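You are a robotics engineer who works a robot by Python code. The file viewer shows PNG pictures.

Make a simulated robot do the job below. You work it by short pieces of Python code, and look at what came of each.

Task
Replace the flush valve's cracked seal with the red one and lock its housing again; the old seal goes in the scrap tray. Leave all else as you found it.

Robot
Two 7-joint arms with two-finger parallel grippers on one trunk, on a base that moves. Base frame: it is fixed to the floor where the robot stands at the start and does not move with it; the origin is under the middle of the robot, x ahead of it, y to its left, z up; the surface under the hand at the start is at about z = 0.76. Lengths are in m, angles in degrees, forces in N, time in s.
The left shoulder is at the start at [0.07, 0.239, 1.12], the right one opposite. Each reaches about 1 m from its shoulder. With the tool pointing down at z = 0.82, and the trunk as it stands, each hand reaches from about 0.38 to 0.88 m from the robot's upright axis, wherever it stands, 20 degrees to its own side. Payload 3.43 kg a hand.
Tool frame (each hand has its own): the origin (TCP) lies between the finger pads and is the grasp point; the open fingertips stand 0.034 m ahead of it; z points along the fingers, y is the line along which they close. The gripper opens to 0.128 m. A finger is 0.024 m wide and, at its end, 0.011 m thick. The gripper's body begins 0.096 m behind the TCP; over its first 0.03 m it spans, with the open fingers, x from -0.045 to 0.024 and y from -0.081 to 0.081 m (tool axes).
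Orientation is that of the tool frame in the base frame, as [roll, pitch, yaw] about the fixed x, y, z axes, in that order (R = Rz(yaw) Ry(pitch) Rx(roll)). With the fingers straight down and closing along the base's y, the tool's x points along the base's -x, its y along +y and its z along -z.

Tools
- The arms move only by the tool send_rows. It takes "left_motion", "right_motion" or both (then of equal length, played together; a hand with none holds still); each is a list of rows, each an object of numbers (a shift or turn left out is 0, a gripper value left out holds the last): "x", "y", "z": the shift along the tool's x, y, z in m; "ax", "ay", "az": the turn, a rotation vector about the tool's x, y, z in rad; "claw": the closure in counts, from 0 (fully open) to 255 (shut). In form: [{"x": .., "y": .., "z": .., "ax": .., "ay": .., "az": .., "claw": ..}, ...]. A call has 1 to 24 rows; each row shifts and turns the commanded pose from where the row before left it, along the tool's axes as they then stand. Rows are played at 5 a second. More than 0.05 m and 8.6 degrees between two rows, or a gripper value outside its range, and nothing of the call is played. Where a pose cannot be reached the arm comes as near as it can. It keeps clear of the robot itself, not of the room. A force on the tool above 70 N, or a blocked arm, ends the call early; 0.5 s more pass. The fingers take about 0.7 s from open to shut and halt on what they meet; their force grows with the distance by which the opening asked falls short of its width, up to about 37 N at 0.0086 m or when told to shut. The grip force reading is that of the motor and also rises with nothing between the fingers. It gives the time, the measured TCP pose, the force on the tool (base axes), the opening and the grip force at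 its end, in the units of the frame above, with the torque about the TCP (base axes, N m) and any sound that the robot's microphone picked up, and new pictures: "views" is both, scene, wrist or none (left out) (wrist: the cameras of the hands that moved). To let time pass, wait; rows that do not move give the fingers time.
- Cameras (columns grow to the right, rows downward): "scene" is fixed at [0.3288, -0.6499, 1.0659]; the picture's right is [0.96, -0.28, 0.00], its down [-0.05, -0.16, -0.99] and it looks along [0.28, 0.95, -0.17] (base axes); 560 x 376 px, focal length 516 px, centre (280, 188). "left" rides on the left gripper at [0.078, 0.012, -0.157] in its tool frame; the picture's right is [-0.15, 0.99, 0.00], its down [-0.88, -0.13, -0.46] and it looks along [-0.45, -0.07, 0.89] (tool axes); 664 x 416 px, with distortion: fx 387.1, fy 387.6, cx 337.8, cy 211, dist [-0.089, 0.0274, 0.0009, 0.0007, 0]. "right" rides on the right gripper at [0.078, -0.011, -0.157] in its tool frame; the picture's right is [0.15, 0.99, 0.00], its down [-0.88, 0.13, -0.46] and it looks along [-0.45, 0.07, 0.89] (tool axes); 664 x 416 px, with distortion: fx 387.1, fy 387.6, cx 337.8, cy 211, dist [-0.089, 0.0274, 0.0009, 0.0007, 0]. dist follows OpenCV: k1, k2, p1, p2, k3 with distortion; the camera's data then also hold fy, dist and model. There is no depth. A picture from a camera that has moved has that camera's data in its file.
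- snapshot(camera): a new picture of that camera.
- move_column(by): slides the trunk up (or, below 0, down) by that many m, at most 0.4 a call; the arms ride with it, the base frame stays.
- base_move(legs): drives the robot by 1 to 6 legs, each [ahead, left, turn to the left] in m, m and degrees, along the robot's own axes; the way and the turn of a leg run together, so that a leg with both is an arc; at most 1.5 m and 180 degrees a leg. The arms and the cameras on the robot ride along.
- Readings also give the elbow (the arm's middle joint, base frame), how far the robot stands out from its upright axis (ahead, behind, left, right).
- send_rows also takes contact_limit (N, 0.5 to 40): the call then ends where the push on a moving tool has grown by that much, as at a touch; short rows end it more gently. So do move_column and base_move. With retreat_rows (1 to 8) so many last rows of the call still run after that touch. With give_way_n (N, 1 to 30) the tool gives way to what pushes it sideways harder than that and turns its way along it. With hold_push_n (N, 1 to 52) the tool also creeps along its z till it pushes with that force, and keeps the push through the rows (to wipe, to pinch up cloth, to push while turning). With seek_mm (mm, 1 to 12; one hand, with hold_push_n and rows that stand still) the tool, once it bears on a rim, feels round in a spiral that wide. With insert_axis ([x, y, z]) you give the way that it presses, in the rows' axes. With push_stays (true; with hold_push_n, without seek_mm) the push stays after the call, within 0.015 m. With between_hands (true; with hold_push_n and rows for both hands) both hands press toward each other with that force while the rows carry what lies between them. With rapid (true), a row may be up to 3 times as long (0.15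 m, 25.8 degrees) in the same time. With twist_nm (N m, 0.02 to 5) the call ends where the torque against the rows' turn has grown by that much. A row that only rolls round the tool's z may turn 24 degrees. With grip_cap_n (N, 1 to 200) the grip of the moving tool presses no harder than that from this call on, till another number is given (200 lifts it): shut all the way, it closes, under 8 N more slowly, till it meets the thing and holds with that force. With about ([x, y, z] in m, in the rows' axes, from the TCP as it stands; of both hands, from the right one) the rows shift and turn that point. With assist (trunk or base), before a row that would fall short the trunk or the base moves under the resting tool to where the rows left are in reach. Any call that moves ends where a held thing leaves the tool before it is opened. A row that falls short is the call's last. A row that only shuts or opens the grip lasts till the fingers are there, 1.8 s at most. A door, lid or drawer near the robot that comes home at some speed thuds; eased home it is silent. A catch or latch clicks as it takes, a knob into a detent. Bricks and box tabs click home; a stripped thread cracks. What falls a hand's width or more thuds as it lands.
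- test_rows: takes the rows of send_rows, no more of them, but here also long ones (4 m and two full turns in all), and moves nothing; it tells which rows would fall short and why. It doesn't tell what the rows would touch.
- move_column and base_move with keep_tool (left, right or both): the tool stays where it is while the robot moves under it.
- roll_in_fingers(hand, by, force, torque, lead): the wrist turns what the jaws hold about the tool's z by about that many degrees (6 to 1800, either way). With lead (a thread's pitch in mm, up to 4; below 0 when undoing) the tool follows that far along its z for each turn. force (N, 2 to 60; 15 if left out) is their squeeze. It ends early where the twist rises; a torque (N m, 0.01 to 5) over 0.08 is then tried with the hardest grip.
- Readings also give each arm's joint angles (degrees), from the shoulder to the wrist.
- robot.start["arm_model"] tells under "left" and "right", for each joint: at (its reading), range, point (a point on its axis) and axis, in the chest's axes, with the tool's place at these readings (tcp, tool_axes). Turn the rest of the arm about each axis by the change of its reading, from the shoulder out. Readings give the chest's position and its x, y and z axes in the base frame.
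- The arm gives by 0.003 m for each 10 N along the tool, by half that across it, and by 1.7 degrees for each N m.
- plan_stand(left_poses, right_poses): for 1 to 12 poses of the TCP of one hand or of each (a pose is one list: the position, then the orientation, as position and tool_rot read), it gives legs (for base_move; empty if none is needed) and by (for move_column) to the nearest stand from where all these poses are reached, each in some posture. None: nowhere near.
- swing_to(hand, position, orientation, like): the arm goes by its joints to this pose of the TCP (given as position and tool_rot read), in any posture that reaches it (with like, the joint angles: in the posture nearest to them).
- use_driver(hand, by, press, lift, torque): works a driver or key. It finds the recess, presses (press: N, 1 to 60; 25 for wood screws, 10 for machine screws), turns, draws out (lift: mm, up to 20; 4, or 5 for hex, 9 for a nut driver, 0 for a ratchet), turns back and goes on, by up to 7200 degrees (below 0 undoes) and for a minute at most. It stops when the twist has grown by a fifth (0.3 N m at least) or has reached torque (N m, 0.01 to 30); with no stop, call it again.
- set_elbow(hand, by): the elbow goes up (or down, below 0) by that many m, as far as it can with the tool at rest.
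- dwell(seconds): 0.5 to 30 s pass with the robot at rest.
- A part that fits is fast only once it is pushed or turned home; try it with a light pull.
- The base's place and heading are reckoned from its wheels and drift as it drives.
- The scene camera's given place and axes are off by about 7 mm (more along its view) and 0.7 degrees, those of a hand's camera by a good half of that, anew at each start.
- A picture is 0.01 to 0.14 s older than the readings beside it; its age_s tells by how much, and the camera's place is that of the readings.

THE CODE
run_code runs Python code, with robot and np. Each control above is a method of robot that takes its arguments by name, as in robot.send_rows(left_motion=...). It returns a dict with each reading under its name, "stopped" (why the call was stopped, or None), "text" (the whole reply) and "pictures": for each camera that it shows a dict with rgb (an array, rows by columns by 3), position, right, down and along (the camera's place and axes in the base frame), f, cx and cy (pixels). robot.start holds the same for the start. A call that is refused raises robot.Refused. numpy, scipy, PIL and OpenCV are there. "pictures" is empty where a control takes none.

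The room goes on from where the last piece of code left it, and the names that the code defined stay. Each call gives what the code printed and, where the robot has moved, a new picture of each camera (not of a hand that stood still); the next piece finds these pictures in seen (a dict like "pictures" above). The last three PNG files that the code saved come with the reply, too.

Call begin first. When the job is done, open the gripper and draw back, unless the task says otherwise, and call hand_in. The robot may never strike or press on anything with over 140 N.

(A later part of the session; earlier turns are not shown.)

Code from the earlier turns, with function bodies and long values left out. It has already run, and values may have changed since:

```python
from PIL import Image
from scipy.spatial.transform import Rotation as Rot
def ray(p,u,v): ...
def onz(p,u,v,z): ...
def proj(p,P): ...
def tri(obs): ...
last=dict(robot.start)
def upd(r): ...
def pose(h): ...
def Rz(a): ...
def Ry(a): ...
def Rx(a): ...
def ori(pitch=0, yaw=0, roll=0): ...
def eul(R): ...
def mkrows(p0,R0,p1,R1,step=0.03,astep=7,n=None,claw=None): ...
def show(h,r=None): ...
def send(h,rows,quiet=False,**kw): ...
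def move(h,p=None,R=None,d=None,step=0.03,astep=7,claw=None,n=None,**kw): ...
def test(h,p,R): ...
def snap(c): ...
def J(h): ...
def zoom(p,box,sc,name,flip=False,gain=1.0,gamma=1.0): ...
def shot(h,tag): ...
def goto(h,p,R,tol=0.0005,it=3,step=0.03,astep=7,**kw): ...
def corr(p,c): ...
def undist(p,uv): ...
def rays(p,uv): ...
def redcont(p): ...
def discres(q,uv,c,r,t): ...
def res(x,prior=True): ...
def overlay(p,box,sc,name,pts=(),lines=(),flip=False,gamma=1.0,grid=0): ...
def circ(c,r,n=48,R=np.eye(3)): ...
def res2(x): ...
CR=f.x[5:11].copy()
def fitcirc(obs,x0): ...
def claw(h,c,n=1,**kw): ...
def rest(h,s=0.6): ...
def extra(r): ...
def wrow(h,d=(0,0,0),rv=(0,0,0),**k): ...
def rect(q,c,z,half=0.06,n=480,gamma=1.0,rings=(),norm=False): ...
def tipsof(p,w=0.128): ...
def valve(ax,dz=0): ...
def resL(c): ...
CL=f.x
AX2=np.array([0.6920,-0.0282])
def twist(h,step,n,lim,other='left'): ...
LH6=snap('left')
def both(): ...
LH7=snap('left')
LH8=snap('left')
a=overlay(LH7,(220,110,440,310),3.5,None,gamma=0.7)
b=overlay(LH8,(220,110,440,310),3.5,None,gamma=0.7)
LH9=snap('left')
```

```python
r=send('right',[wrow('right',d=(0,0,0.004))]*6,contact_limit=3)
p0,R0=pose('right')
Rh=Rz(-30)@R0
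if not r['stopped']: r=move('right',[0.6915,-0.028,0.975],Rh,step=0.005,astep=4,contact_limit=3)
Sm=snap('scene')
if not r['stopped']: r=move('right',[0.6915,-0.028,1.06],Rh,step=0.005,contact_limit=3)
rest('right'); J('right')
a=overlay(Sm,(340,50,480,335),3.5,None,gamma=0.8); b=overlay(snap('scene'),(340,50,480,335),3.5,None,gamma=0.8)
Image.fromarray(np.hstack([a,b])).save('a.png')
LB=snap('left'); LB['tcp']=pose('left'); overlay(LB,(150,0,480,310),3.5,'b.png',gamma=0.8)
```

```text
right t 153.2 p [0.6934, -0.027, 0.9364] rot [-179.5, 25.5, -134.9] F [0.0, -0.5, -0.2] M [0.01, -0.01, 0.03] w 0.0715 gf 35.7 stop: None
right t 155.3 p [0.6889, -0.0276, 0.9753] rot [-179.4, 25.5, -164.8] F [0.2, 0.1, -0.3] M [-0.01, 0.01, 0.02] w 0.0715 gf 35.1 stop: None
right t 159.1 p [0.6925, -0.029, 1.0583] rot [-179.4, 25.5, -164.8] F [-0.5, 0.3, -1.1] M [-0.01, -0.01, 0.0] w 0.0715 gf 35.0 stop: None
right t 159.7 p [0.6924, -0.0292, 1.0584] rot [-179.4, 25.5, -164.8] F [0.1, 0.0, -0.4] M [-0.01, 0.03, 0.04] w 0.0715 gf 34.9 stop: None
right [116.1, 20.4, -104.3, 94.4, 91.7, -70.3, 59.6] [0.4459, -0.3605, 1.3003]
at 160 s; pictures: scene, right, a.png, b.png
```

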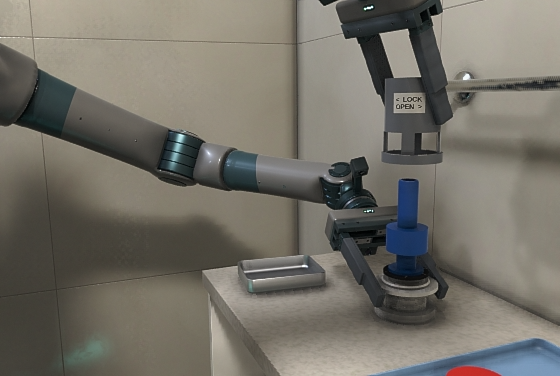

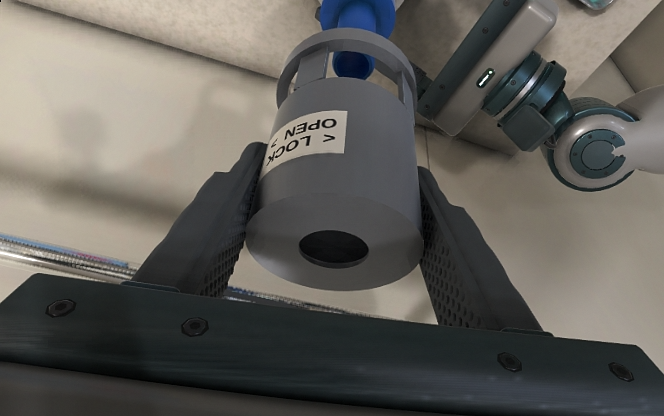

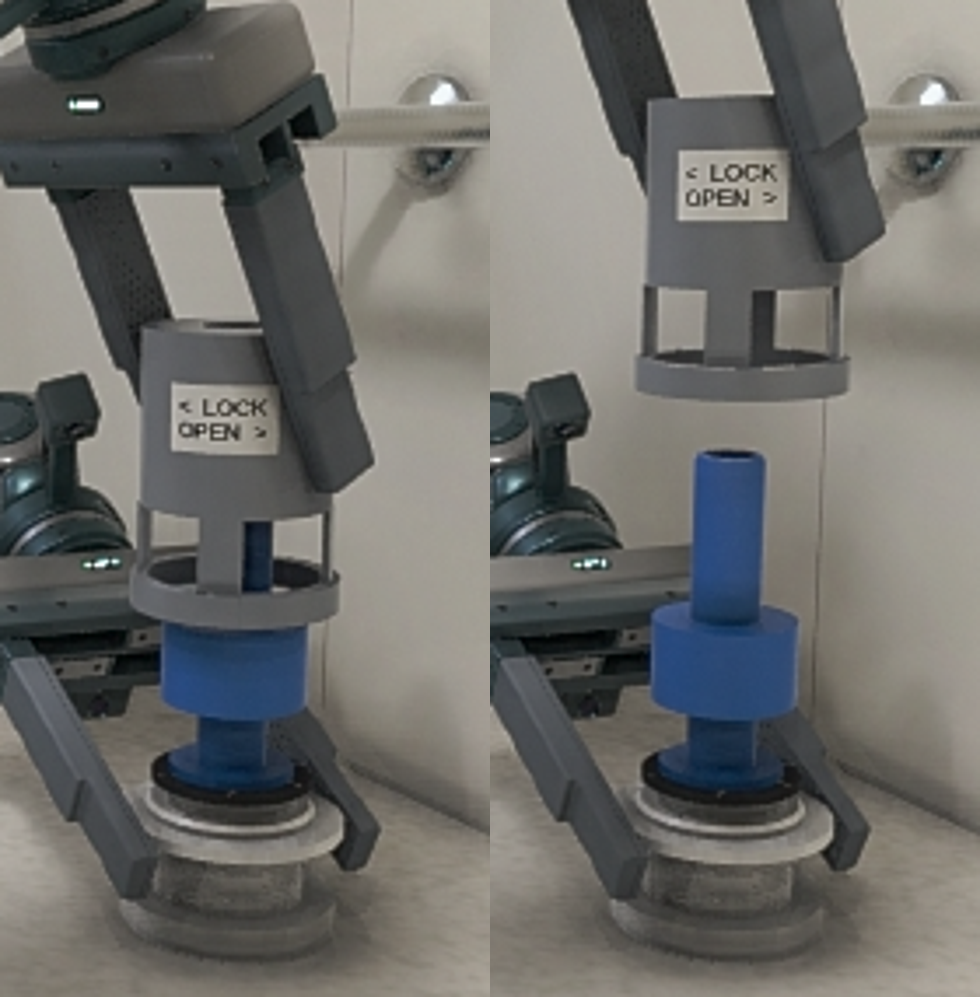

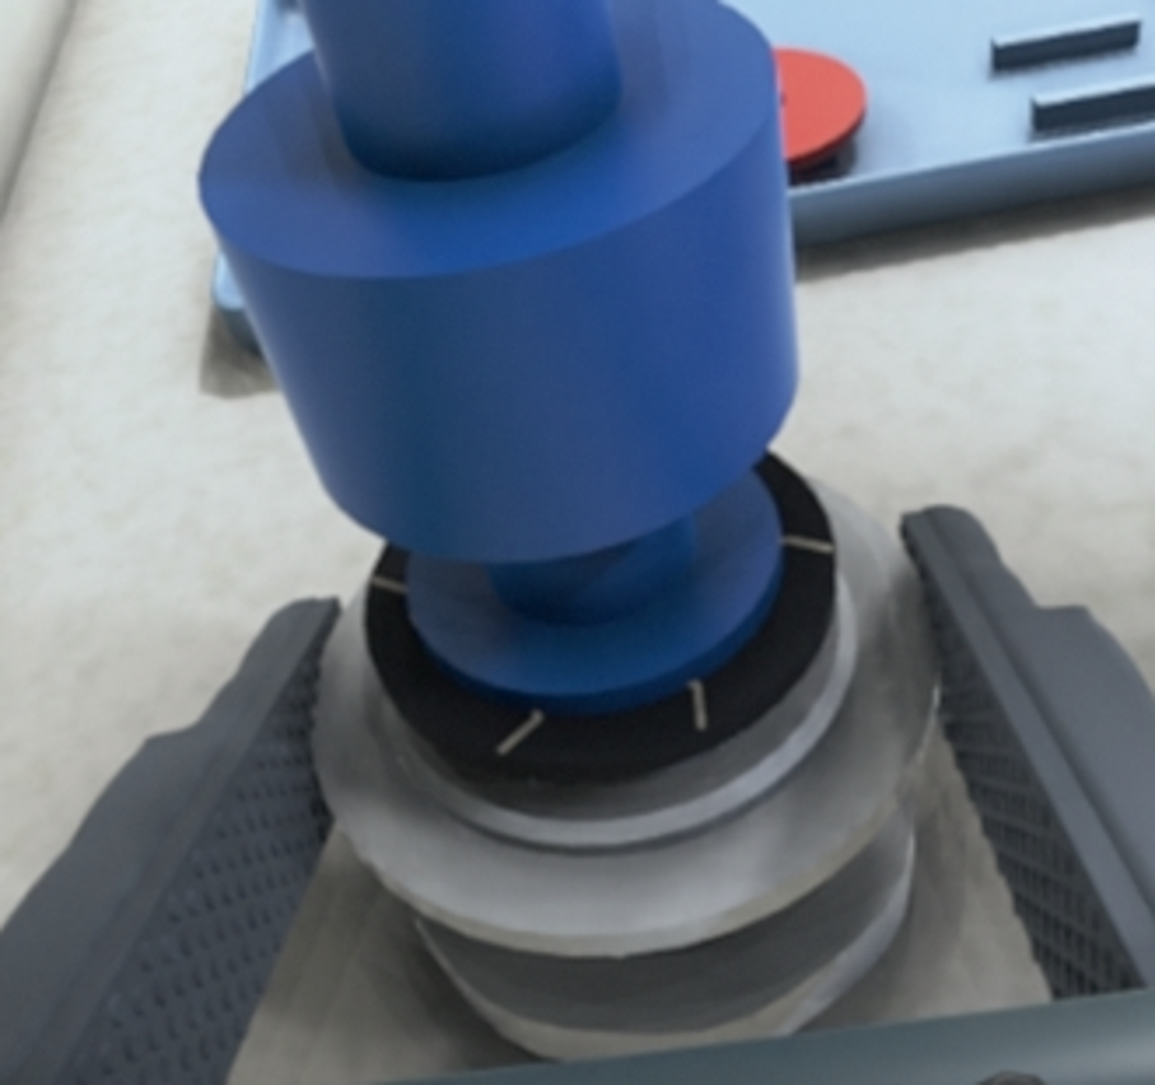

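```python
HP=np.array([0.565,-0.10]); RH=ori(25,yaw=15)
move('right',[0.60,-0.08,1.05],RH,quiet=True)
move('right',[*HP,0.93],RH,quiet=True)
goto('right',[*HP,0.858],RH,tol=0.0015,step=0.015); J('right')
r=send('right',[wrow('right',d=(0,0,-0.0015))]*12,contact_limit=3); rest('right')
```

```text
right t 164.1 p [0.5651, -0.1014, 0.8585] rot [-179.9, 25.2, -164.9] F [0.1, -0.9, -0.6] M [-0.01, -0.02, -0.03] w 0.0715 gf 35.6 stop: None
right [102.7, 32.2, -115.0, 126.5, 60.6, -66.0, 88.0] [0.4418, -0.4431, 1.1962]
right t 166.7 p [0.5646, -0.1015, 0.8447] rot [-179.9, 25.2, -164.9] F [0.0, -0.2, -0.3] M [0.01, -0.01, -0.04] w 0.0715 gf 35.1 stop: stopped in row 11 (right hand): the force on the tool changed by as much as was asked; the commanded pose now lies on the row's line, as far along as the tool got
   > stopped in row 11 (right hand): the force on the tool changed by as much as was asked; the commanded pose now lies on the row's line, as far along as the tool got
right t 167.3 p [0.5646, -0.1014, 0.8447] rot [-179.9, 25.2, -164.9] F [0.8, -0.3, 0.9] M [0.02, 0.01, 0.04] w 0.0715 gf 35.6 stop: None
at 167 s; pictures: scene, right
```

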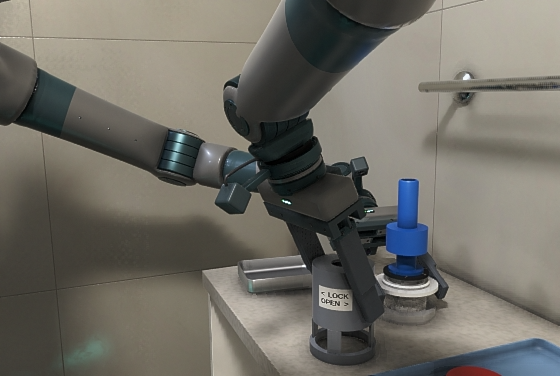

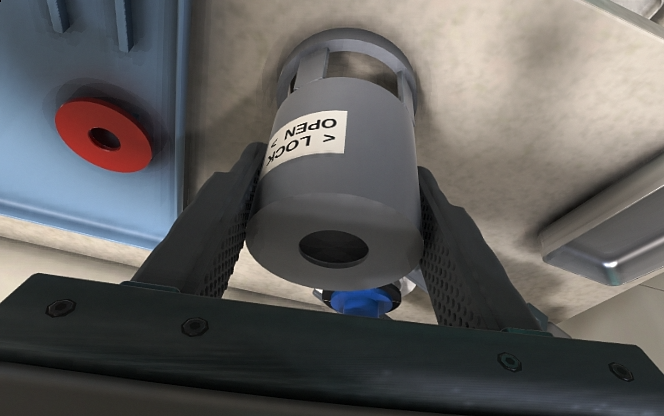

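```python
HDOWN=pose('right')
claw('right',106); claw('right',70)
move('right',d=(-0.01,0,0.11),quiet=True,step=0.02)
move('right',[0.63,-0.035,0.96],ori(25),quiet=True); PA=shot('right','PA')
def piston(ax,dz=0): return [circ([*ax,z+dz],r) for z,r in [(0.9494,0.0105),(0.886,0.028),(0.851,0.028),(0.828,0.022),(0.824,0.030),(0.820,0.030),(0.805,0.043)]]
overlay(corr(PA,CR),(260,20,420,300),4,'a.png',lines=piston(AX2),grid=10)
overlay(corr(LB,CL),(150,0,480,310),3.5,'b.png',lines=piston(AX2),grid=20)
```

```text
right t 167.9 p [0.5659, -0.1013, 0.8449] rot [-180.0, 25.1, -164.9] F [0.4, 0.0, -0.7] M [0.03, 0.0, 0.0] w 0.0745 gf 0.1 stop: None
right t 168.5 p [0.5659, -0.1011, 0.8451] rot [-180.0, 25.1, -164.9] F [0.1, -0.8, -0.4] M [0.0, 0.02, 0.0] w 0.0927 gf 0.1 stop: None
right t 172.2 p [0.6292, -0.034, 0.9598] rot [-179.7, 25.0, 179.8] F [0.7, 0.4, 0.3] M [-0.01, -0.01, 0.0] w 0.0927 gf 0.0 stop: None
at 172 s; pictures: scene, right, a.png, b.png
```

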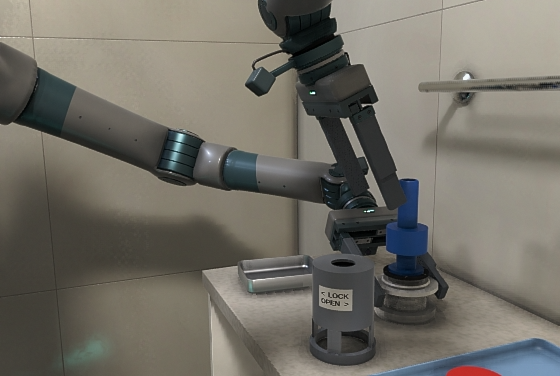

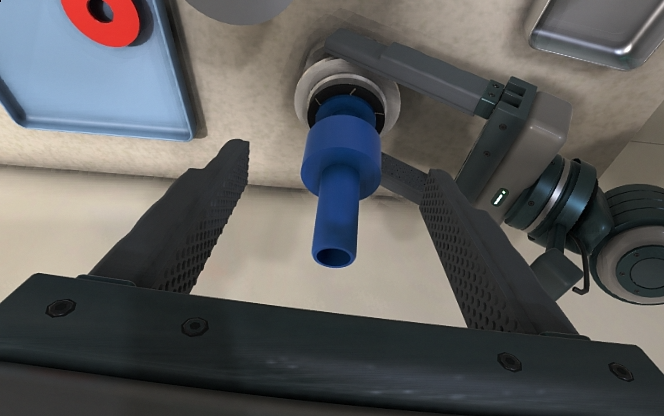

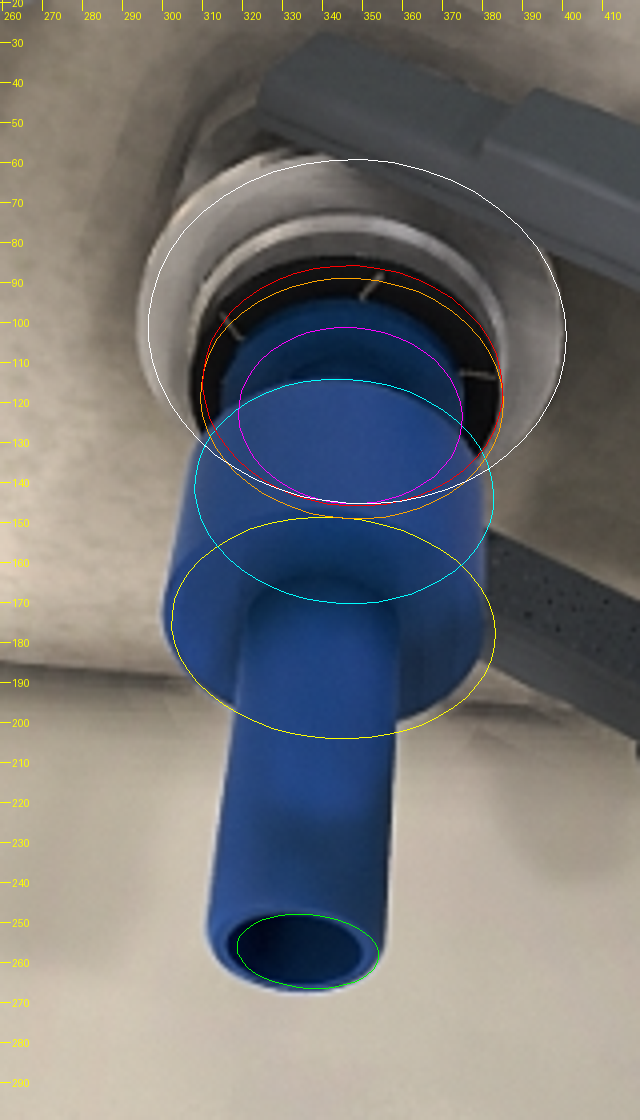

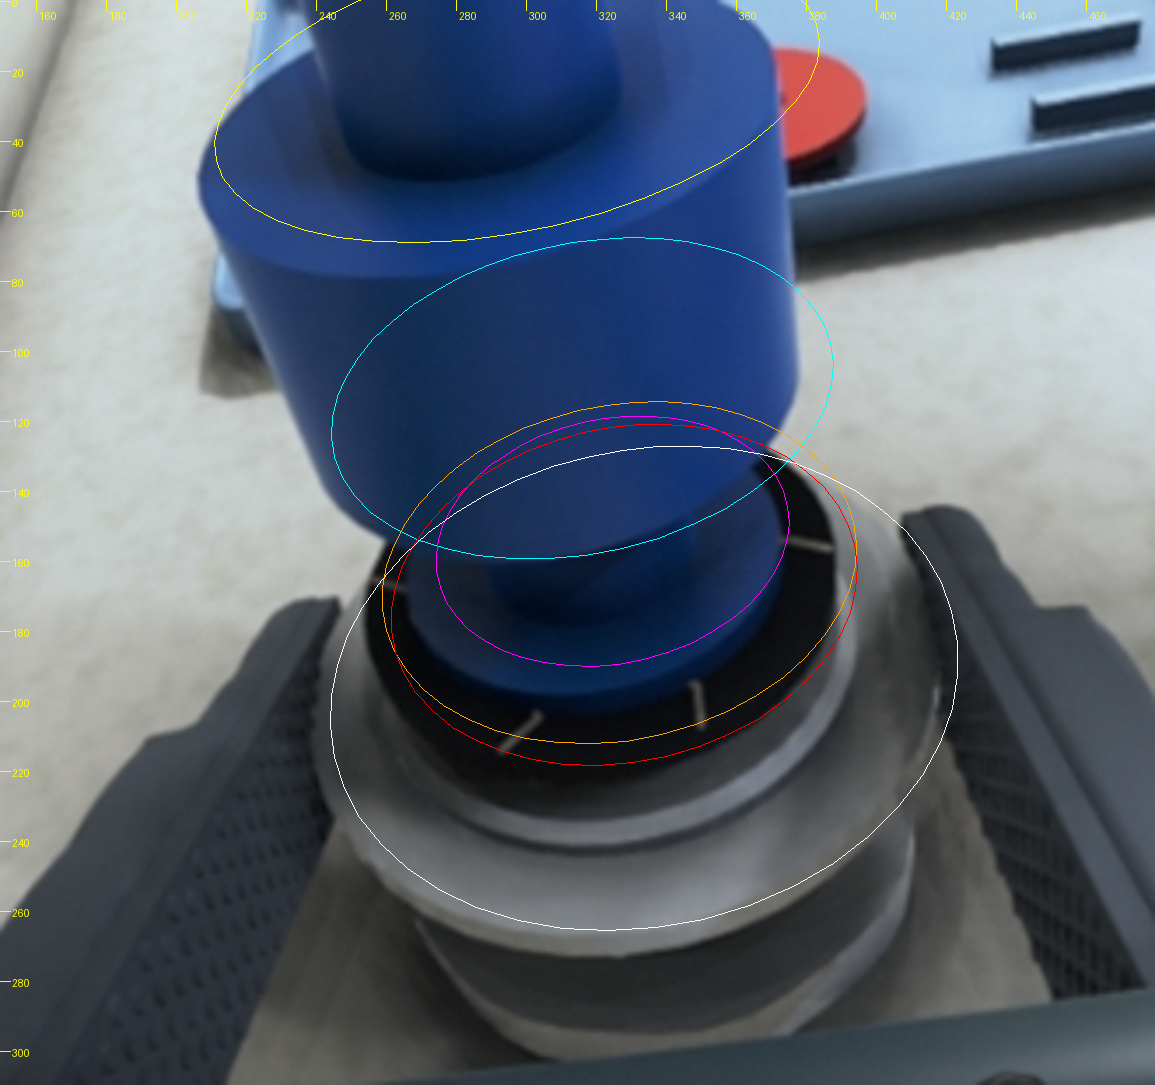

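```python
RP=ori(20)
move('right',[0.692,-0.029,0.955],RP,claw=130,quiet=True,step=0.015)
goto('right',[0.692,-0.029,0.926],RP,tol=0.001,step=0.01); PB=shot('right','PB')
def piston(ax,dz=0): return [circ([*ax,z+dz],r) for z,r in [(0.9494,0.0105),(0.884,0.028),(0.851,0.028),(0.826,0.023),(0.822,0.030),(0.818,0.030),(0.804,0.043)]]
overlay(corr(PB,CR),(250,0,430,300),4,'a.png',lines=piston(np.array(last['right_position'][:2])),grid=10,gamma=0.8)
```

```text
right t 176.3 p [0.6923, -0.0286, 0.9246] rot [180.0, 20.1, 179.8] F [-0.2, -0.4, 0.3] M [0.02, -0.04, 0.01] w 0.0626 gf 0.0 stop: None
right t 176.8 p [0.6923, -0.0286, 0.9246] rot [180.0, 20.1, 179.8] F [-1.3, -0.7, -0.3] M [0.02, -0.02, 0.0] w 0.0626 gf 0.1 stop: None
at 177 s; pictures: scene, right, a.png
```

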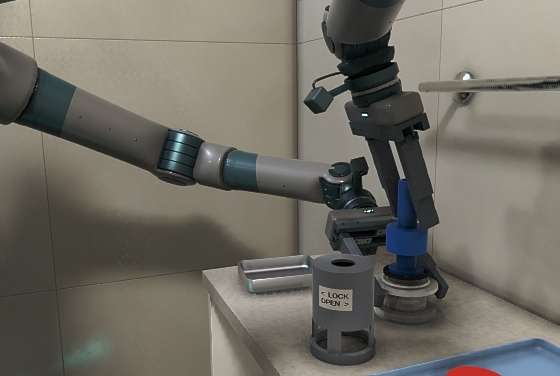

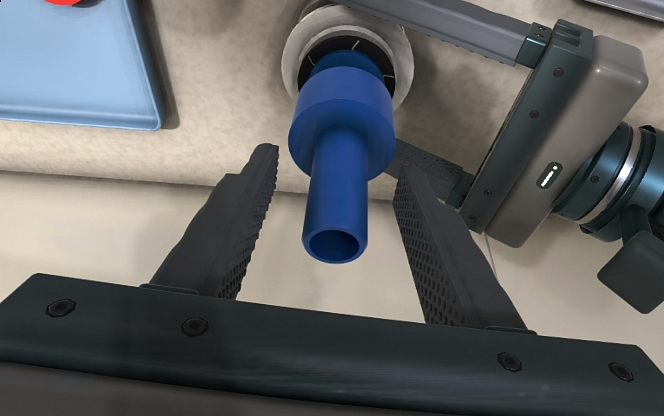

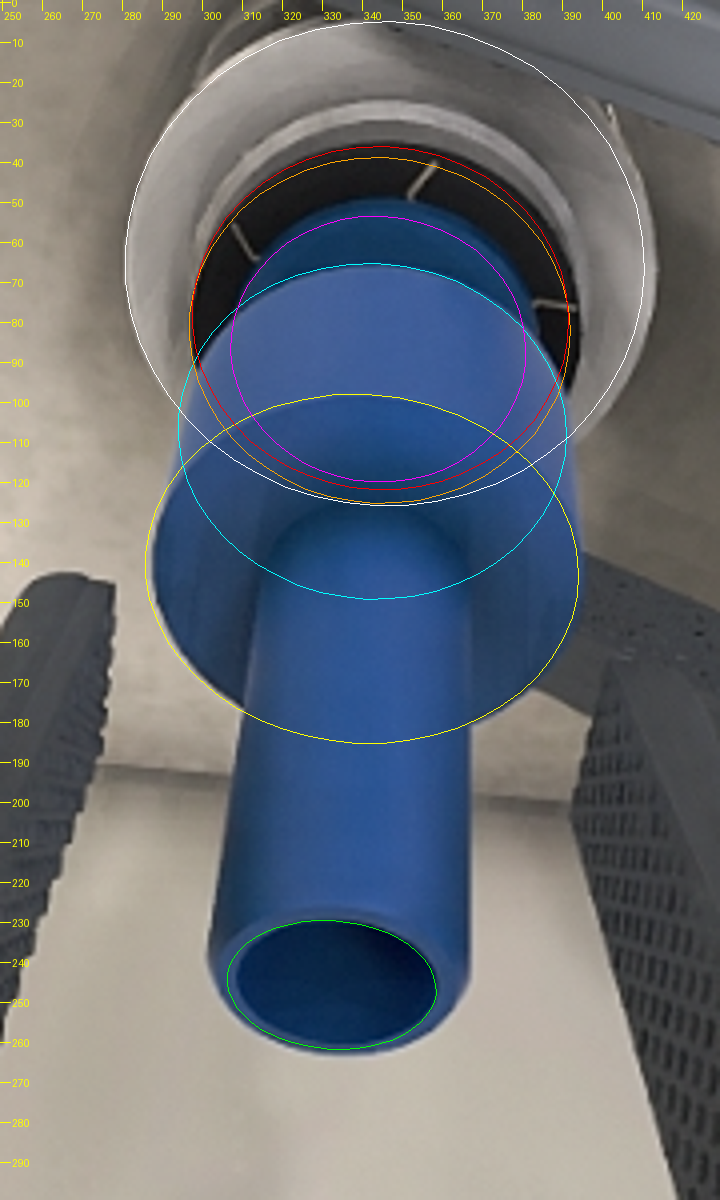

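```python
claw('right',190); claw('right',204); claw('right',255); rest('right')
PC=snap('right'); PC['tcp']=pose('right'); PSEAT=pose('right')
r=send('right',[wrow('right',d=(0,0,0.003))]*8,contact_limit=5); both()
r=send('right',[wrow('right',d=(0,0,0.005))]*6,contact_limit=5)
PD=shot('right','PD'); LD=snap('left'); LD['tcp']=pose('left')
overlay(LD,(150,0,480,310),3.5,'b.png',gamma=0.8)
zoom(snap('scene'),(350,120,470,335),5,'a.png',gamma=0.8)
```

```text
right t 177.3 p [0.6922, -0.029, 0.9246] rot [180.0, 20.1, -179.6] F [0.0, 0.6, -0.1] M [-0.03, -0.01, 0.01] w 0.0324 gf 0.1 stop: None
right t 177.9 p [0.6919, -0.0285, 0.9247] rot [-179.9, 20.0, -179.6] F [0.4, 0.2, 0.7] M [0.02, -0.03, 0.0] w 0.0264 gf 2.4 stop: None
right t 178.7 p [0.692, -0.028, 0.9248] rot [-179.8, 20.0, -179.5] F [-0.1, 0.0, 0.6] M [-0.04, -0.02, -0.02] w 0.0255 gf 34.1 stop: None
right t 179.3 p [0.6938, -0.0277, 0.9241] rot [-179.8, 20.0, -179.6] F [0.6, -1.0, 1.2] M [-0.03, 0.0, -0.02] w 0.0255 gf 34.2 stop: None
right t 181.4 p [0.6923, -0.0285, 0.9497] rot [-179.9, 19.9, -179.5] F [-0.3, -0.2, -0.7] M [0.0, -0.01, 0.01] w 0.0255 gf 34.1 stop: None
181.4 [0.6923, -0.0285, 0.9497] [-179.9, 19.9, -179.5] F [-0.3, -0.2, -0.7] M [0.0, -0.01, 0.01] | L [0.6915, -0.0178, 0.8043] [-0.1, -1.0, 0.3] [0.02, 0.01, 0.0]
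right t 183.1 p [0.6939, -0.0284, 0.9797] rot [180.0, 20.0, -179.6] F [0.3, -0.2, -0.9] M [0.03, 0.01, -0.02] w 0.0255 gf 34.3 stop: None
right t 183.6 p [0.6939, -0.0284, 0.9797] rot [180.0, 20.0, -179.6] F [-0.2, 0.0, -0.9] M [0.02, 0.0, -0.02] w 0.0255 gf 34.5 stop: None
at 184 s; pictures: scene, right, b.png, a.png
```

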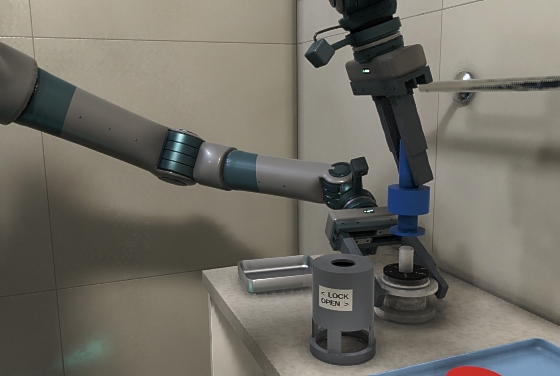

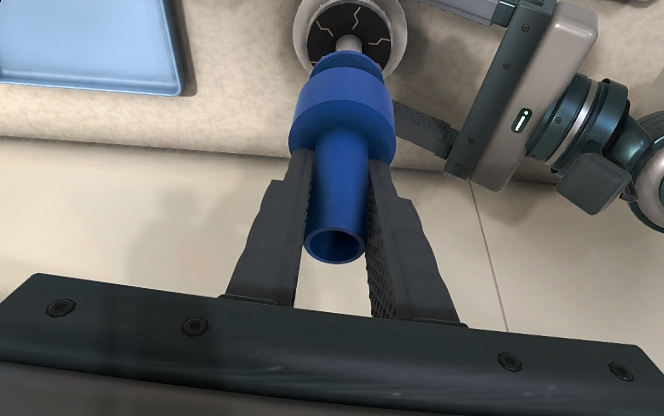

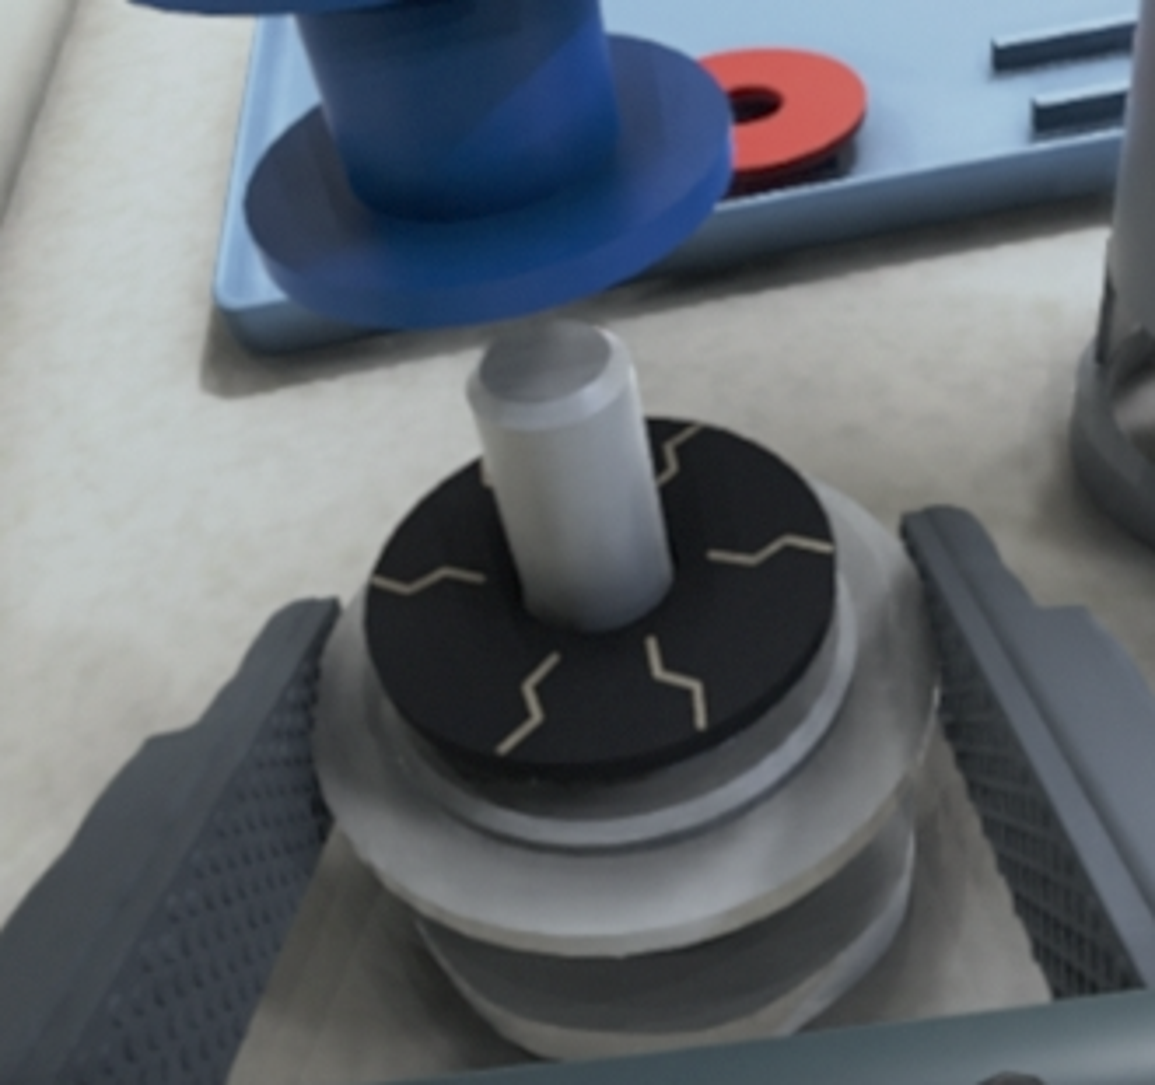

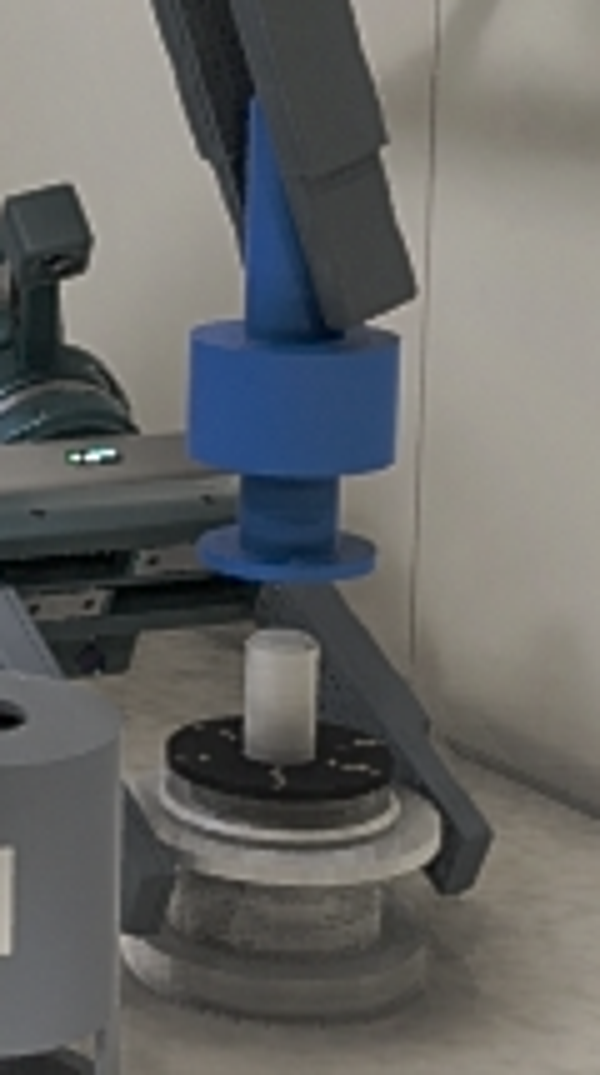

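```python
PP=np.array([0.735,-0.135])
move('right',[0.70,-0.13,0.97],RP,quiet=True,step=0.02)
move('right',[*PP,0.90],RP,quiet=True,step=0.02)
goto('right',[*PP,0.873],RP,tol=0.0015,step=0.01,contact_limit=4); J('right')
r=send('right',[wrow('right',d=(0,0,-0.0015))]*12,contact_limit=2.5); rest('right')
```

```text
right t 188.1 p [0.7338, -0.1351, 0.8737] rot [180.0, 20.0, 180.0] F [-0.7, 0.0, 0.6] M [-0.01, 0.0, -0.01] w 0.0255 gf 34.8 stop: None
right [96.5, 27.6, -104.5, 90.5, 76.8, -69.7, 67.0] [0.463, -0.4107, 1.1648]
right t 190.7 p [0.7351, -0.1346, 0.8628] rot [180.0, 20.0, 180.0] F [-0.3, -0.5, 0.7] M [0.01, 0.01, 0.01] w 0.0255 gf 34.4 stop: stopped in row 10 (right hand): the force on the tool changed by as much as was asked; the commanded pose now lies on the row's line, as far along as the tool got
   > stopped in row 10 (right hand): the force on the tool changed by as much as was asked; the commanded pose now lies on the row's line, as far along as the tool got
right t 191.3 p [0.7351, -0.1344, 0.8628] rot [180.0, 20.0, 180.0] F [-0.1, -0.2, -0.1] M [0.02, 0.02, -0.01] w 0.0255 gf 34.0 stop: None
at 191 s; pictures: scene, right
```

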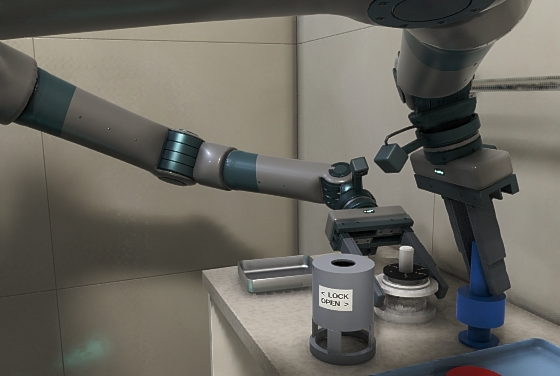

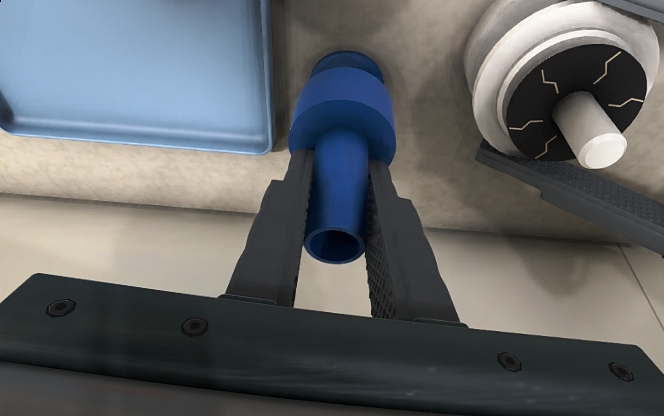

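```python
PDOWN=pose('right')
claw('right',198); claw('right',140)
move('right',d=(-0.03,0,0.085),quiet=True,step=0.015)
move('right',[0.68,-0.03,0.95],ori(25),claw=80,quiet=True)
move('right',[0.685,-0.028,0.875],ori(30),quiet=True,step=0.015); SA=shot('right','SA')
def base(ax,dz=0): return [circ([*ax,z+dz],r) for z,r in [(0.855,0.0075),(0.822,0.009),(0.822,0.030),(0.818,0.030),(0.810,0.032),(0.804,0.043)]]
overlay(corr(SA,CR),(250,40,430,220),6,'a.png',flip=True,gamma=0.8)
overlay(corr(SA,CR),(250,40,430,220),6,'b.png',lines=base(AX2),flip=True,gamma=0.8)
```

```text
right t 191.9 p [0.7352, -0.1341, 0.8627] rot [-179.9, 20.0, 180.0] F [-0.2, -0.3, 0.6] M [-0.02, 0.0, 0.02] w 0.0283 gf 0.1 stop: None
right t 192.5 p [0.7355, -0.1347, 0.8629] rot [-179.9, 20.0, 180.0] F [0.1, 0.8, 0.6] M [-0.01, 0.0, 0.01] w 0.0575 gf 0.0 stop: None
right t 197.9 p [0.6827, -0.0281, 0.8745] rot [179.8, 30.0, 180.0] F [0.2, -0.1, 0.4] M [0.01, 0.0, 0.0] w 0.0874 gf 0.1 stop: None
at 198 s; pictures: scene, right, a.png, b.png
```

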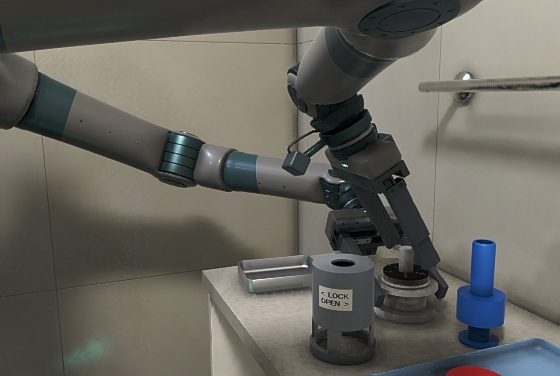

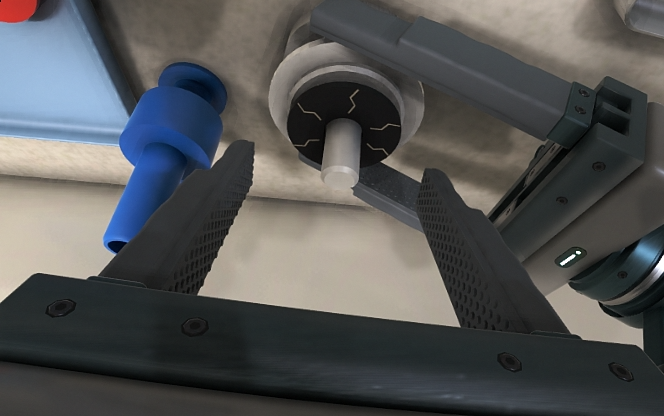

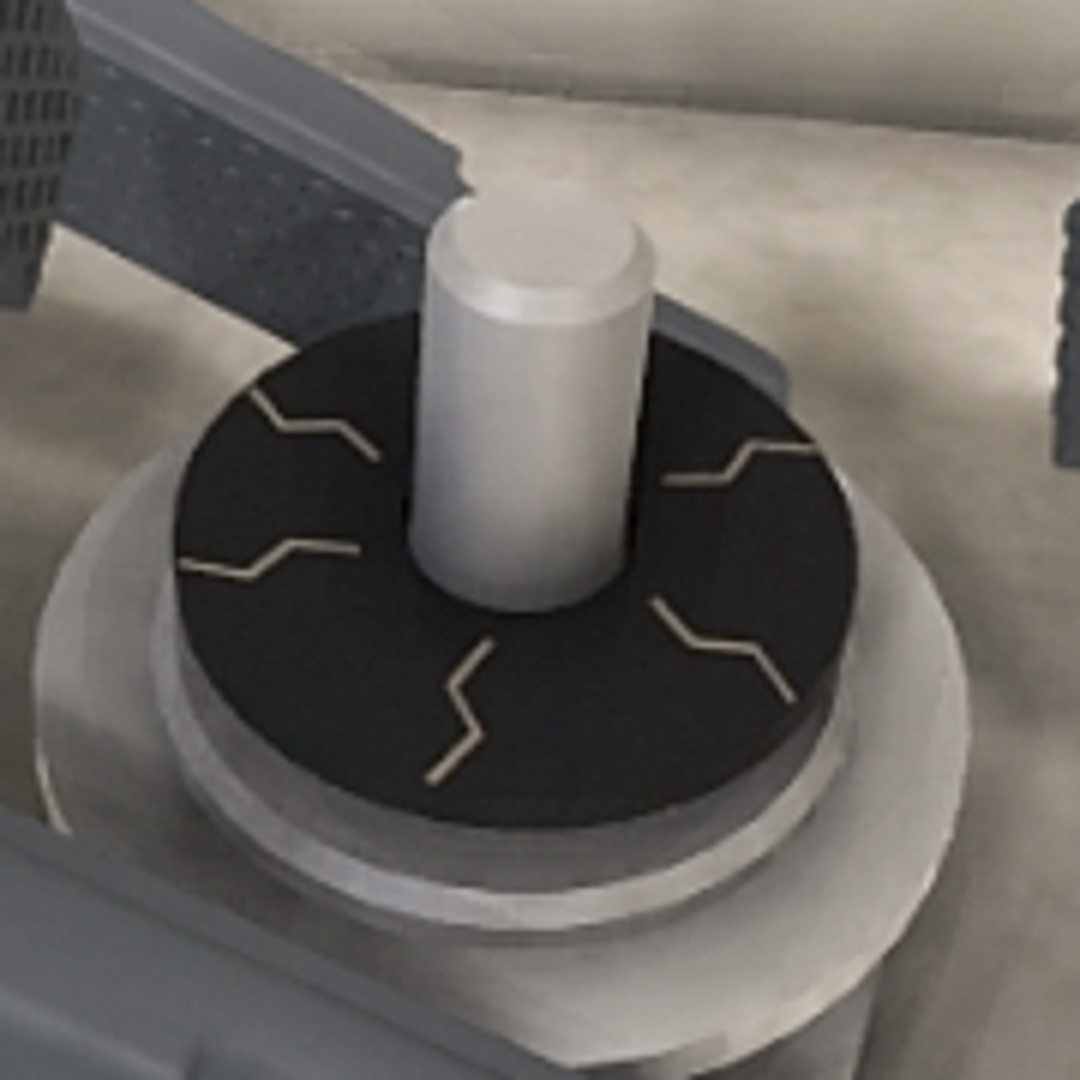

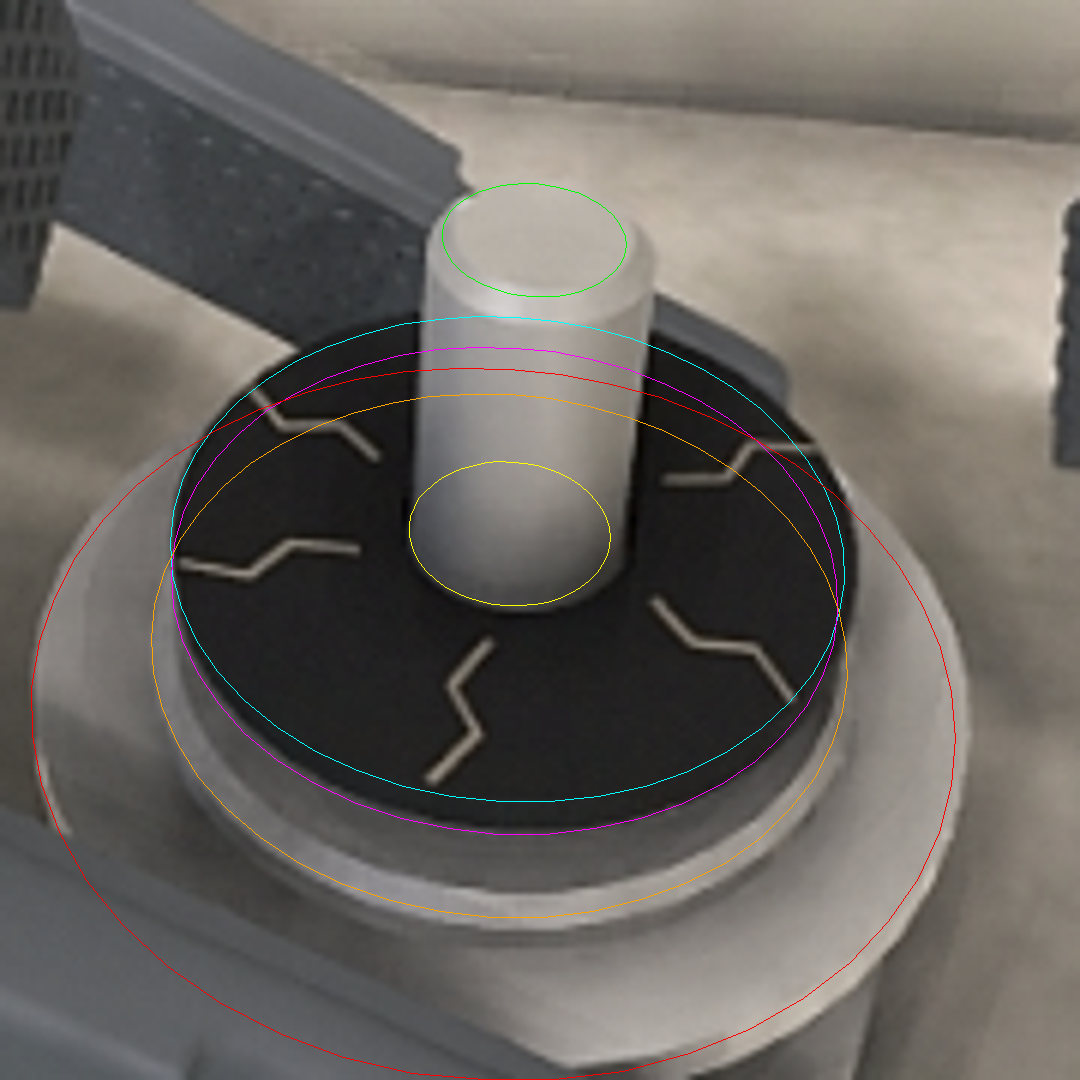

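```python
RS=ori(10); AX3=np.array([0.6925,-0.0287])
def tipto(ax,z,R): return np.array([*ax,z])-0.034*R[:,2]
move('right',tipto(AX3,0.862,RS),RS,quiet=True,step=0.015)
claw('right',175,quiet=True)
goto('right',tipto(AX3,0.832,RS),RS,tol=0.001,step=0.01,contact_limit=3)
for i in range(12):
    r=send('right',[wrow('right',d=(0,0,-0.001)),dict(x=0),dict(x=0)],quiet=True); p,R=pose('right'); print((p+0.034*R[:,2]).round(4),r['right_force'],r['left_force'])
    if r['right_force'][2]>2: break
LT=snap('left'); LT['tcp']=pose('left'); overlay(LT,(200,60,450,290),4,'b.png',gamma=0.7)
```

```text
right t 203.3 p [0.6857, -0.0266, 0.8666] rot [-179.9, 10.2, -179.9] F [-0.6, -0.4, -0.1] M [-0.01, 0.03, -0.02] w 0.04 gf 0.0 stop: None
[ 0.6912 -0.0275  0.8326] [-0.3, -0.4, 0.0] [0.8, -0.5, 0.3]
[ 0.6917 -0.026   0.8305] [-0.1, 0.1, 0.6] [-0.2, 0.9, 0.6]
[ 0.6912 -0.0278  0.8286] [0.3, 0.7, -0.4] [-0.3, -0.3, 0.8]
[ 0.6912 -0.0278  0.8286] [-0.2, 0.9, 0.0] [-0.6, 0.2, 0.5]
[ 0.6926 -0.0267  0.8262] [0.6, 1.3, 0.3] [-0.1, -0.4, -0.2]
[ 0.6913 -0.0263  0.8249] [0.3, -0.8, 0.7] [-0.8, 0.5, 0.3]
[ 0.6929 -0.0281  0.8245] [-0.3, 0.2, -1.3] [-0.3, 0.5, 1.9]
[ 0.6929 -0.0267  0.8244] [0.9, 0.2, 0.3] [-0.5, -0.1, 1.3]
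[ 0.6929 -0.0264  0.8243] [0.2, -2.1, 3.3] [-0.7, 1.0, 0.4]
at 210 s; pictures: scene, right, b.png
```

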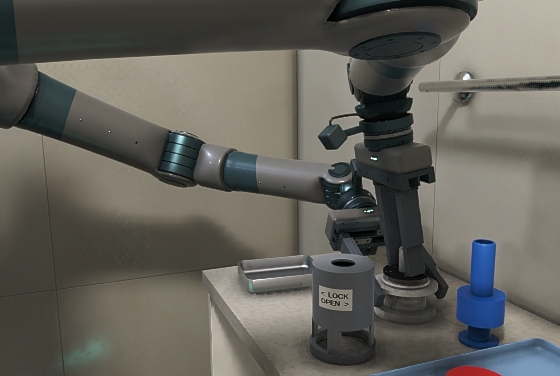

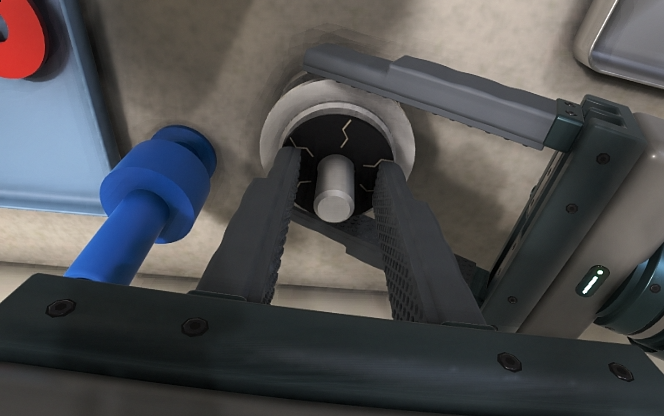

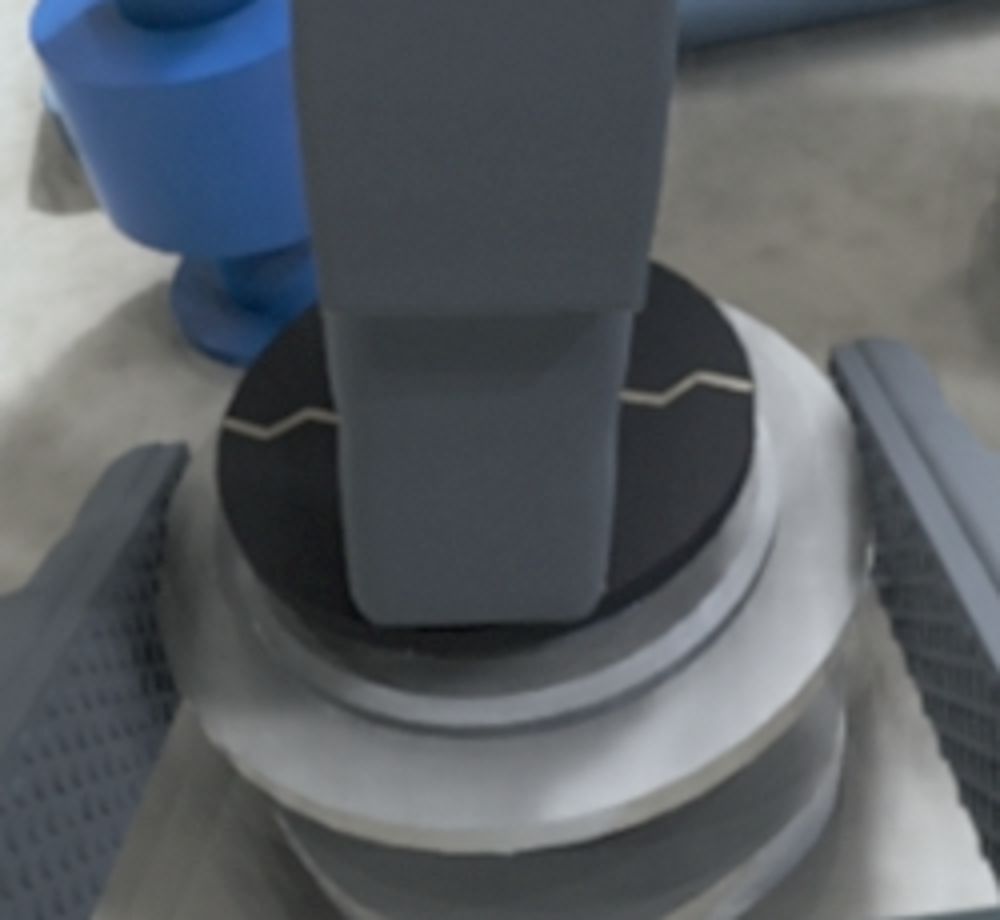

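```python
def fine(h,p,R,tol=(0.0008,0.0008,0.0005),it=10,gain=0.7,fmax=4):
    p=np.array(p,float)
    for i in range(it):
        p0,R0=pose(h); e=p-p0; rv=Rot.from_matrix(R@R0.T).as_rotvec()
        if np.all(np.abs(e)<tol) and np.degrees(np.linalg.norm(rv))<0.4: break
        g=gain if np.linalg.norm(e)<0.004 else 0.9
        r=send(h,[wrow(h,d=e*g,rv=np.degrees(rv)*0.7),dict(x=0),dict(x=0)],quiet=True)
        if r['stopped'] or np.linalg.norm(r[h+'_force'])>fmax: print('force!'); break
    print('fine',i,'err mm',((pose(h)[0]-p)*1000).round(1)); show(h)
send('right',[wrow('right',d=(0,0,0.002))]*2,quiet=True)
claw('right',110,quiet=True)
fine('right',tipto(AX3,0.8188,RS),RS)
SB=snap('right'); SB['tcp']=pose('right')
overlay(corr(SB,CR),(240,80,440,260),5,'a.png',lines=base(AX3),pts=[tipsof(SB,last['right_grip_width'])],flip=True,gamma=0.7)
LT=snap('left'); LT['tcp']=pose('left'); overlay(LT,(200,60,450,290),4,'b.png',gamma=0.7)
```

```text
fine 9 err mm [-0.6  0.6 -0.6]
right t 220.6 p [0.686, -0.0281, 0.8517] rot [-179.8, 10.0, 179.7] F [-0.5, 0.2, -0.1] M [-0.01, 0.02, 0.02] w 0.0729 gf 0.0 stop: None
at 221 s; pictures: scene, right, a.png, b.png
```

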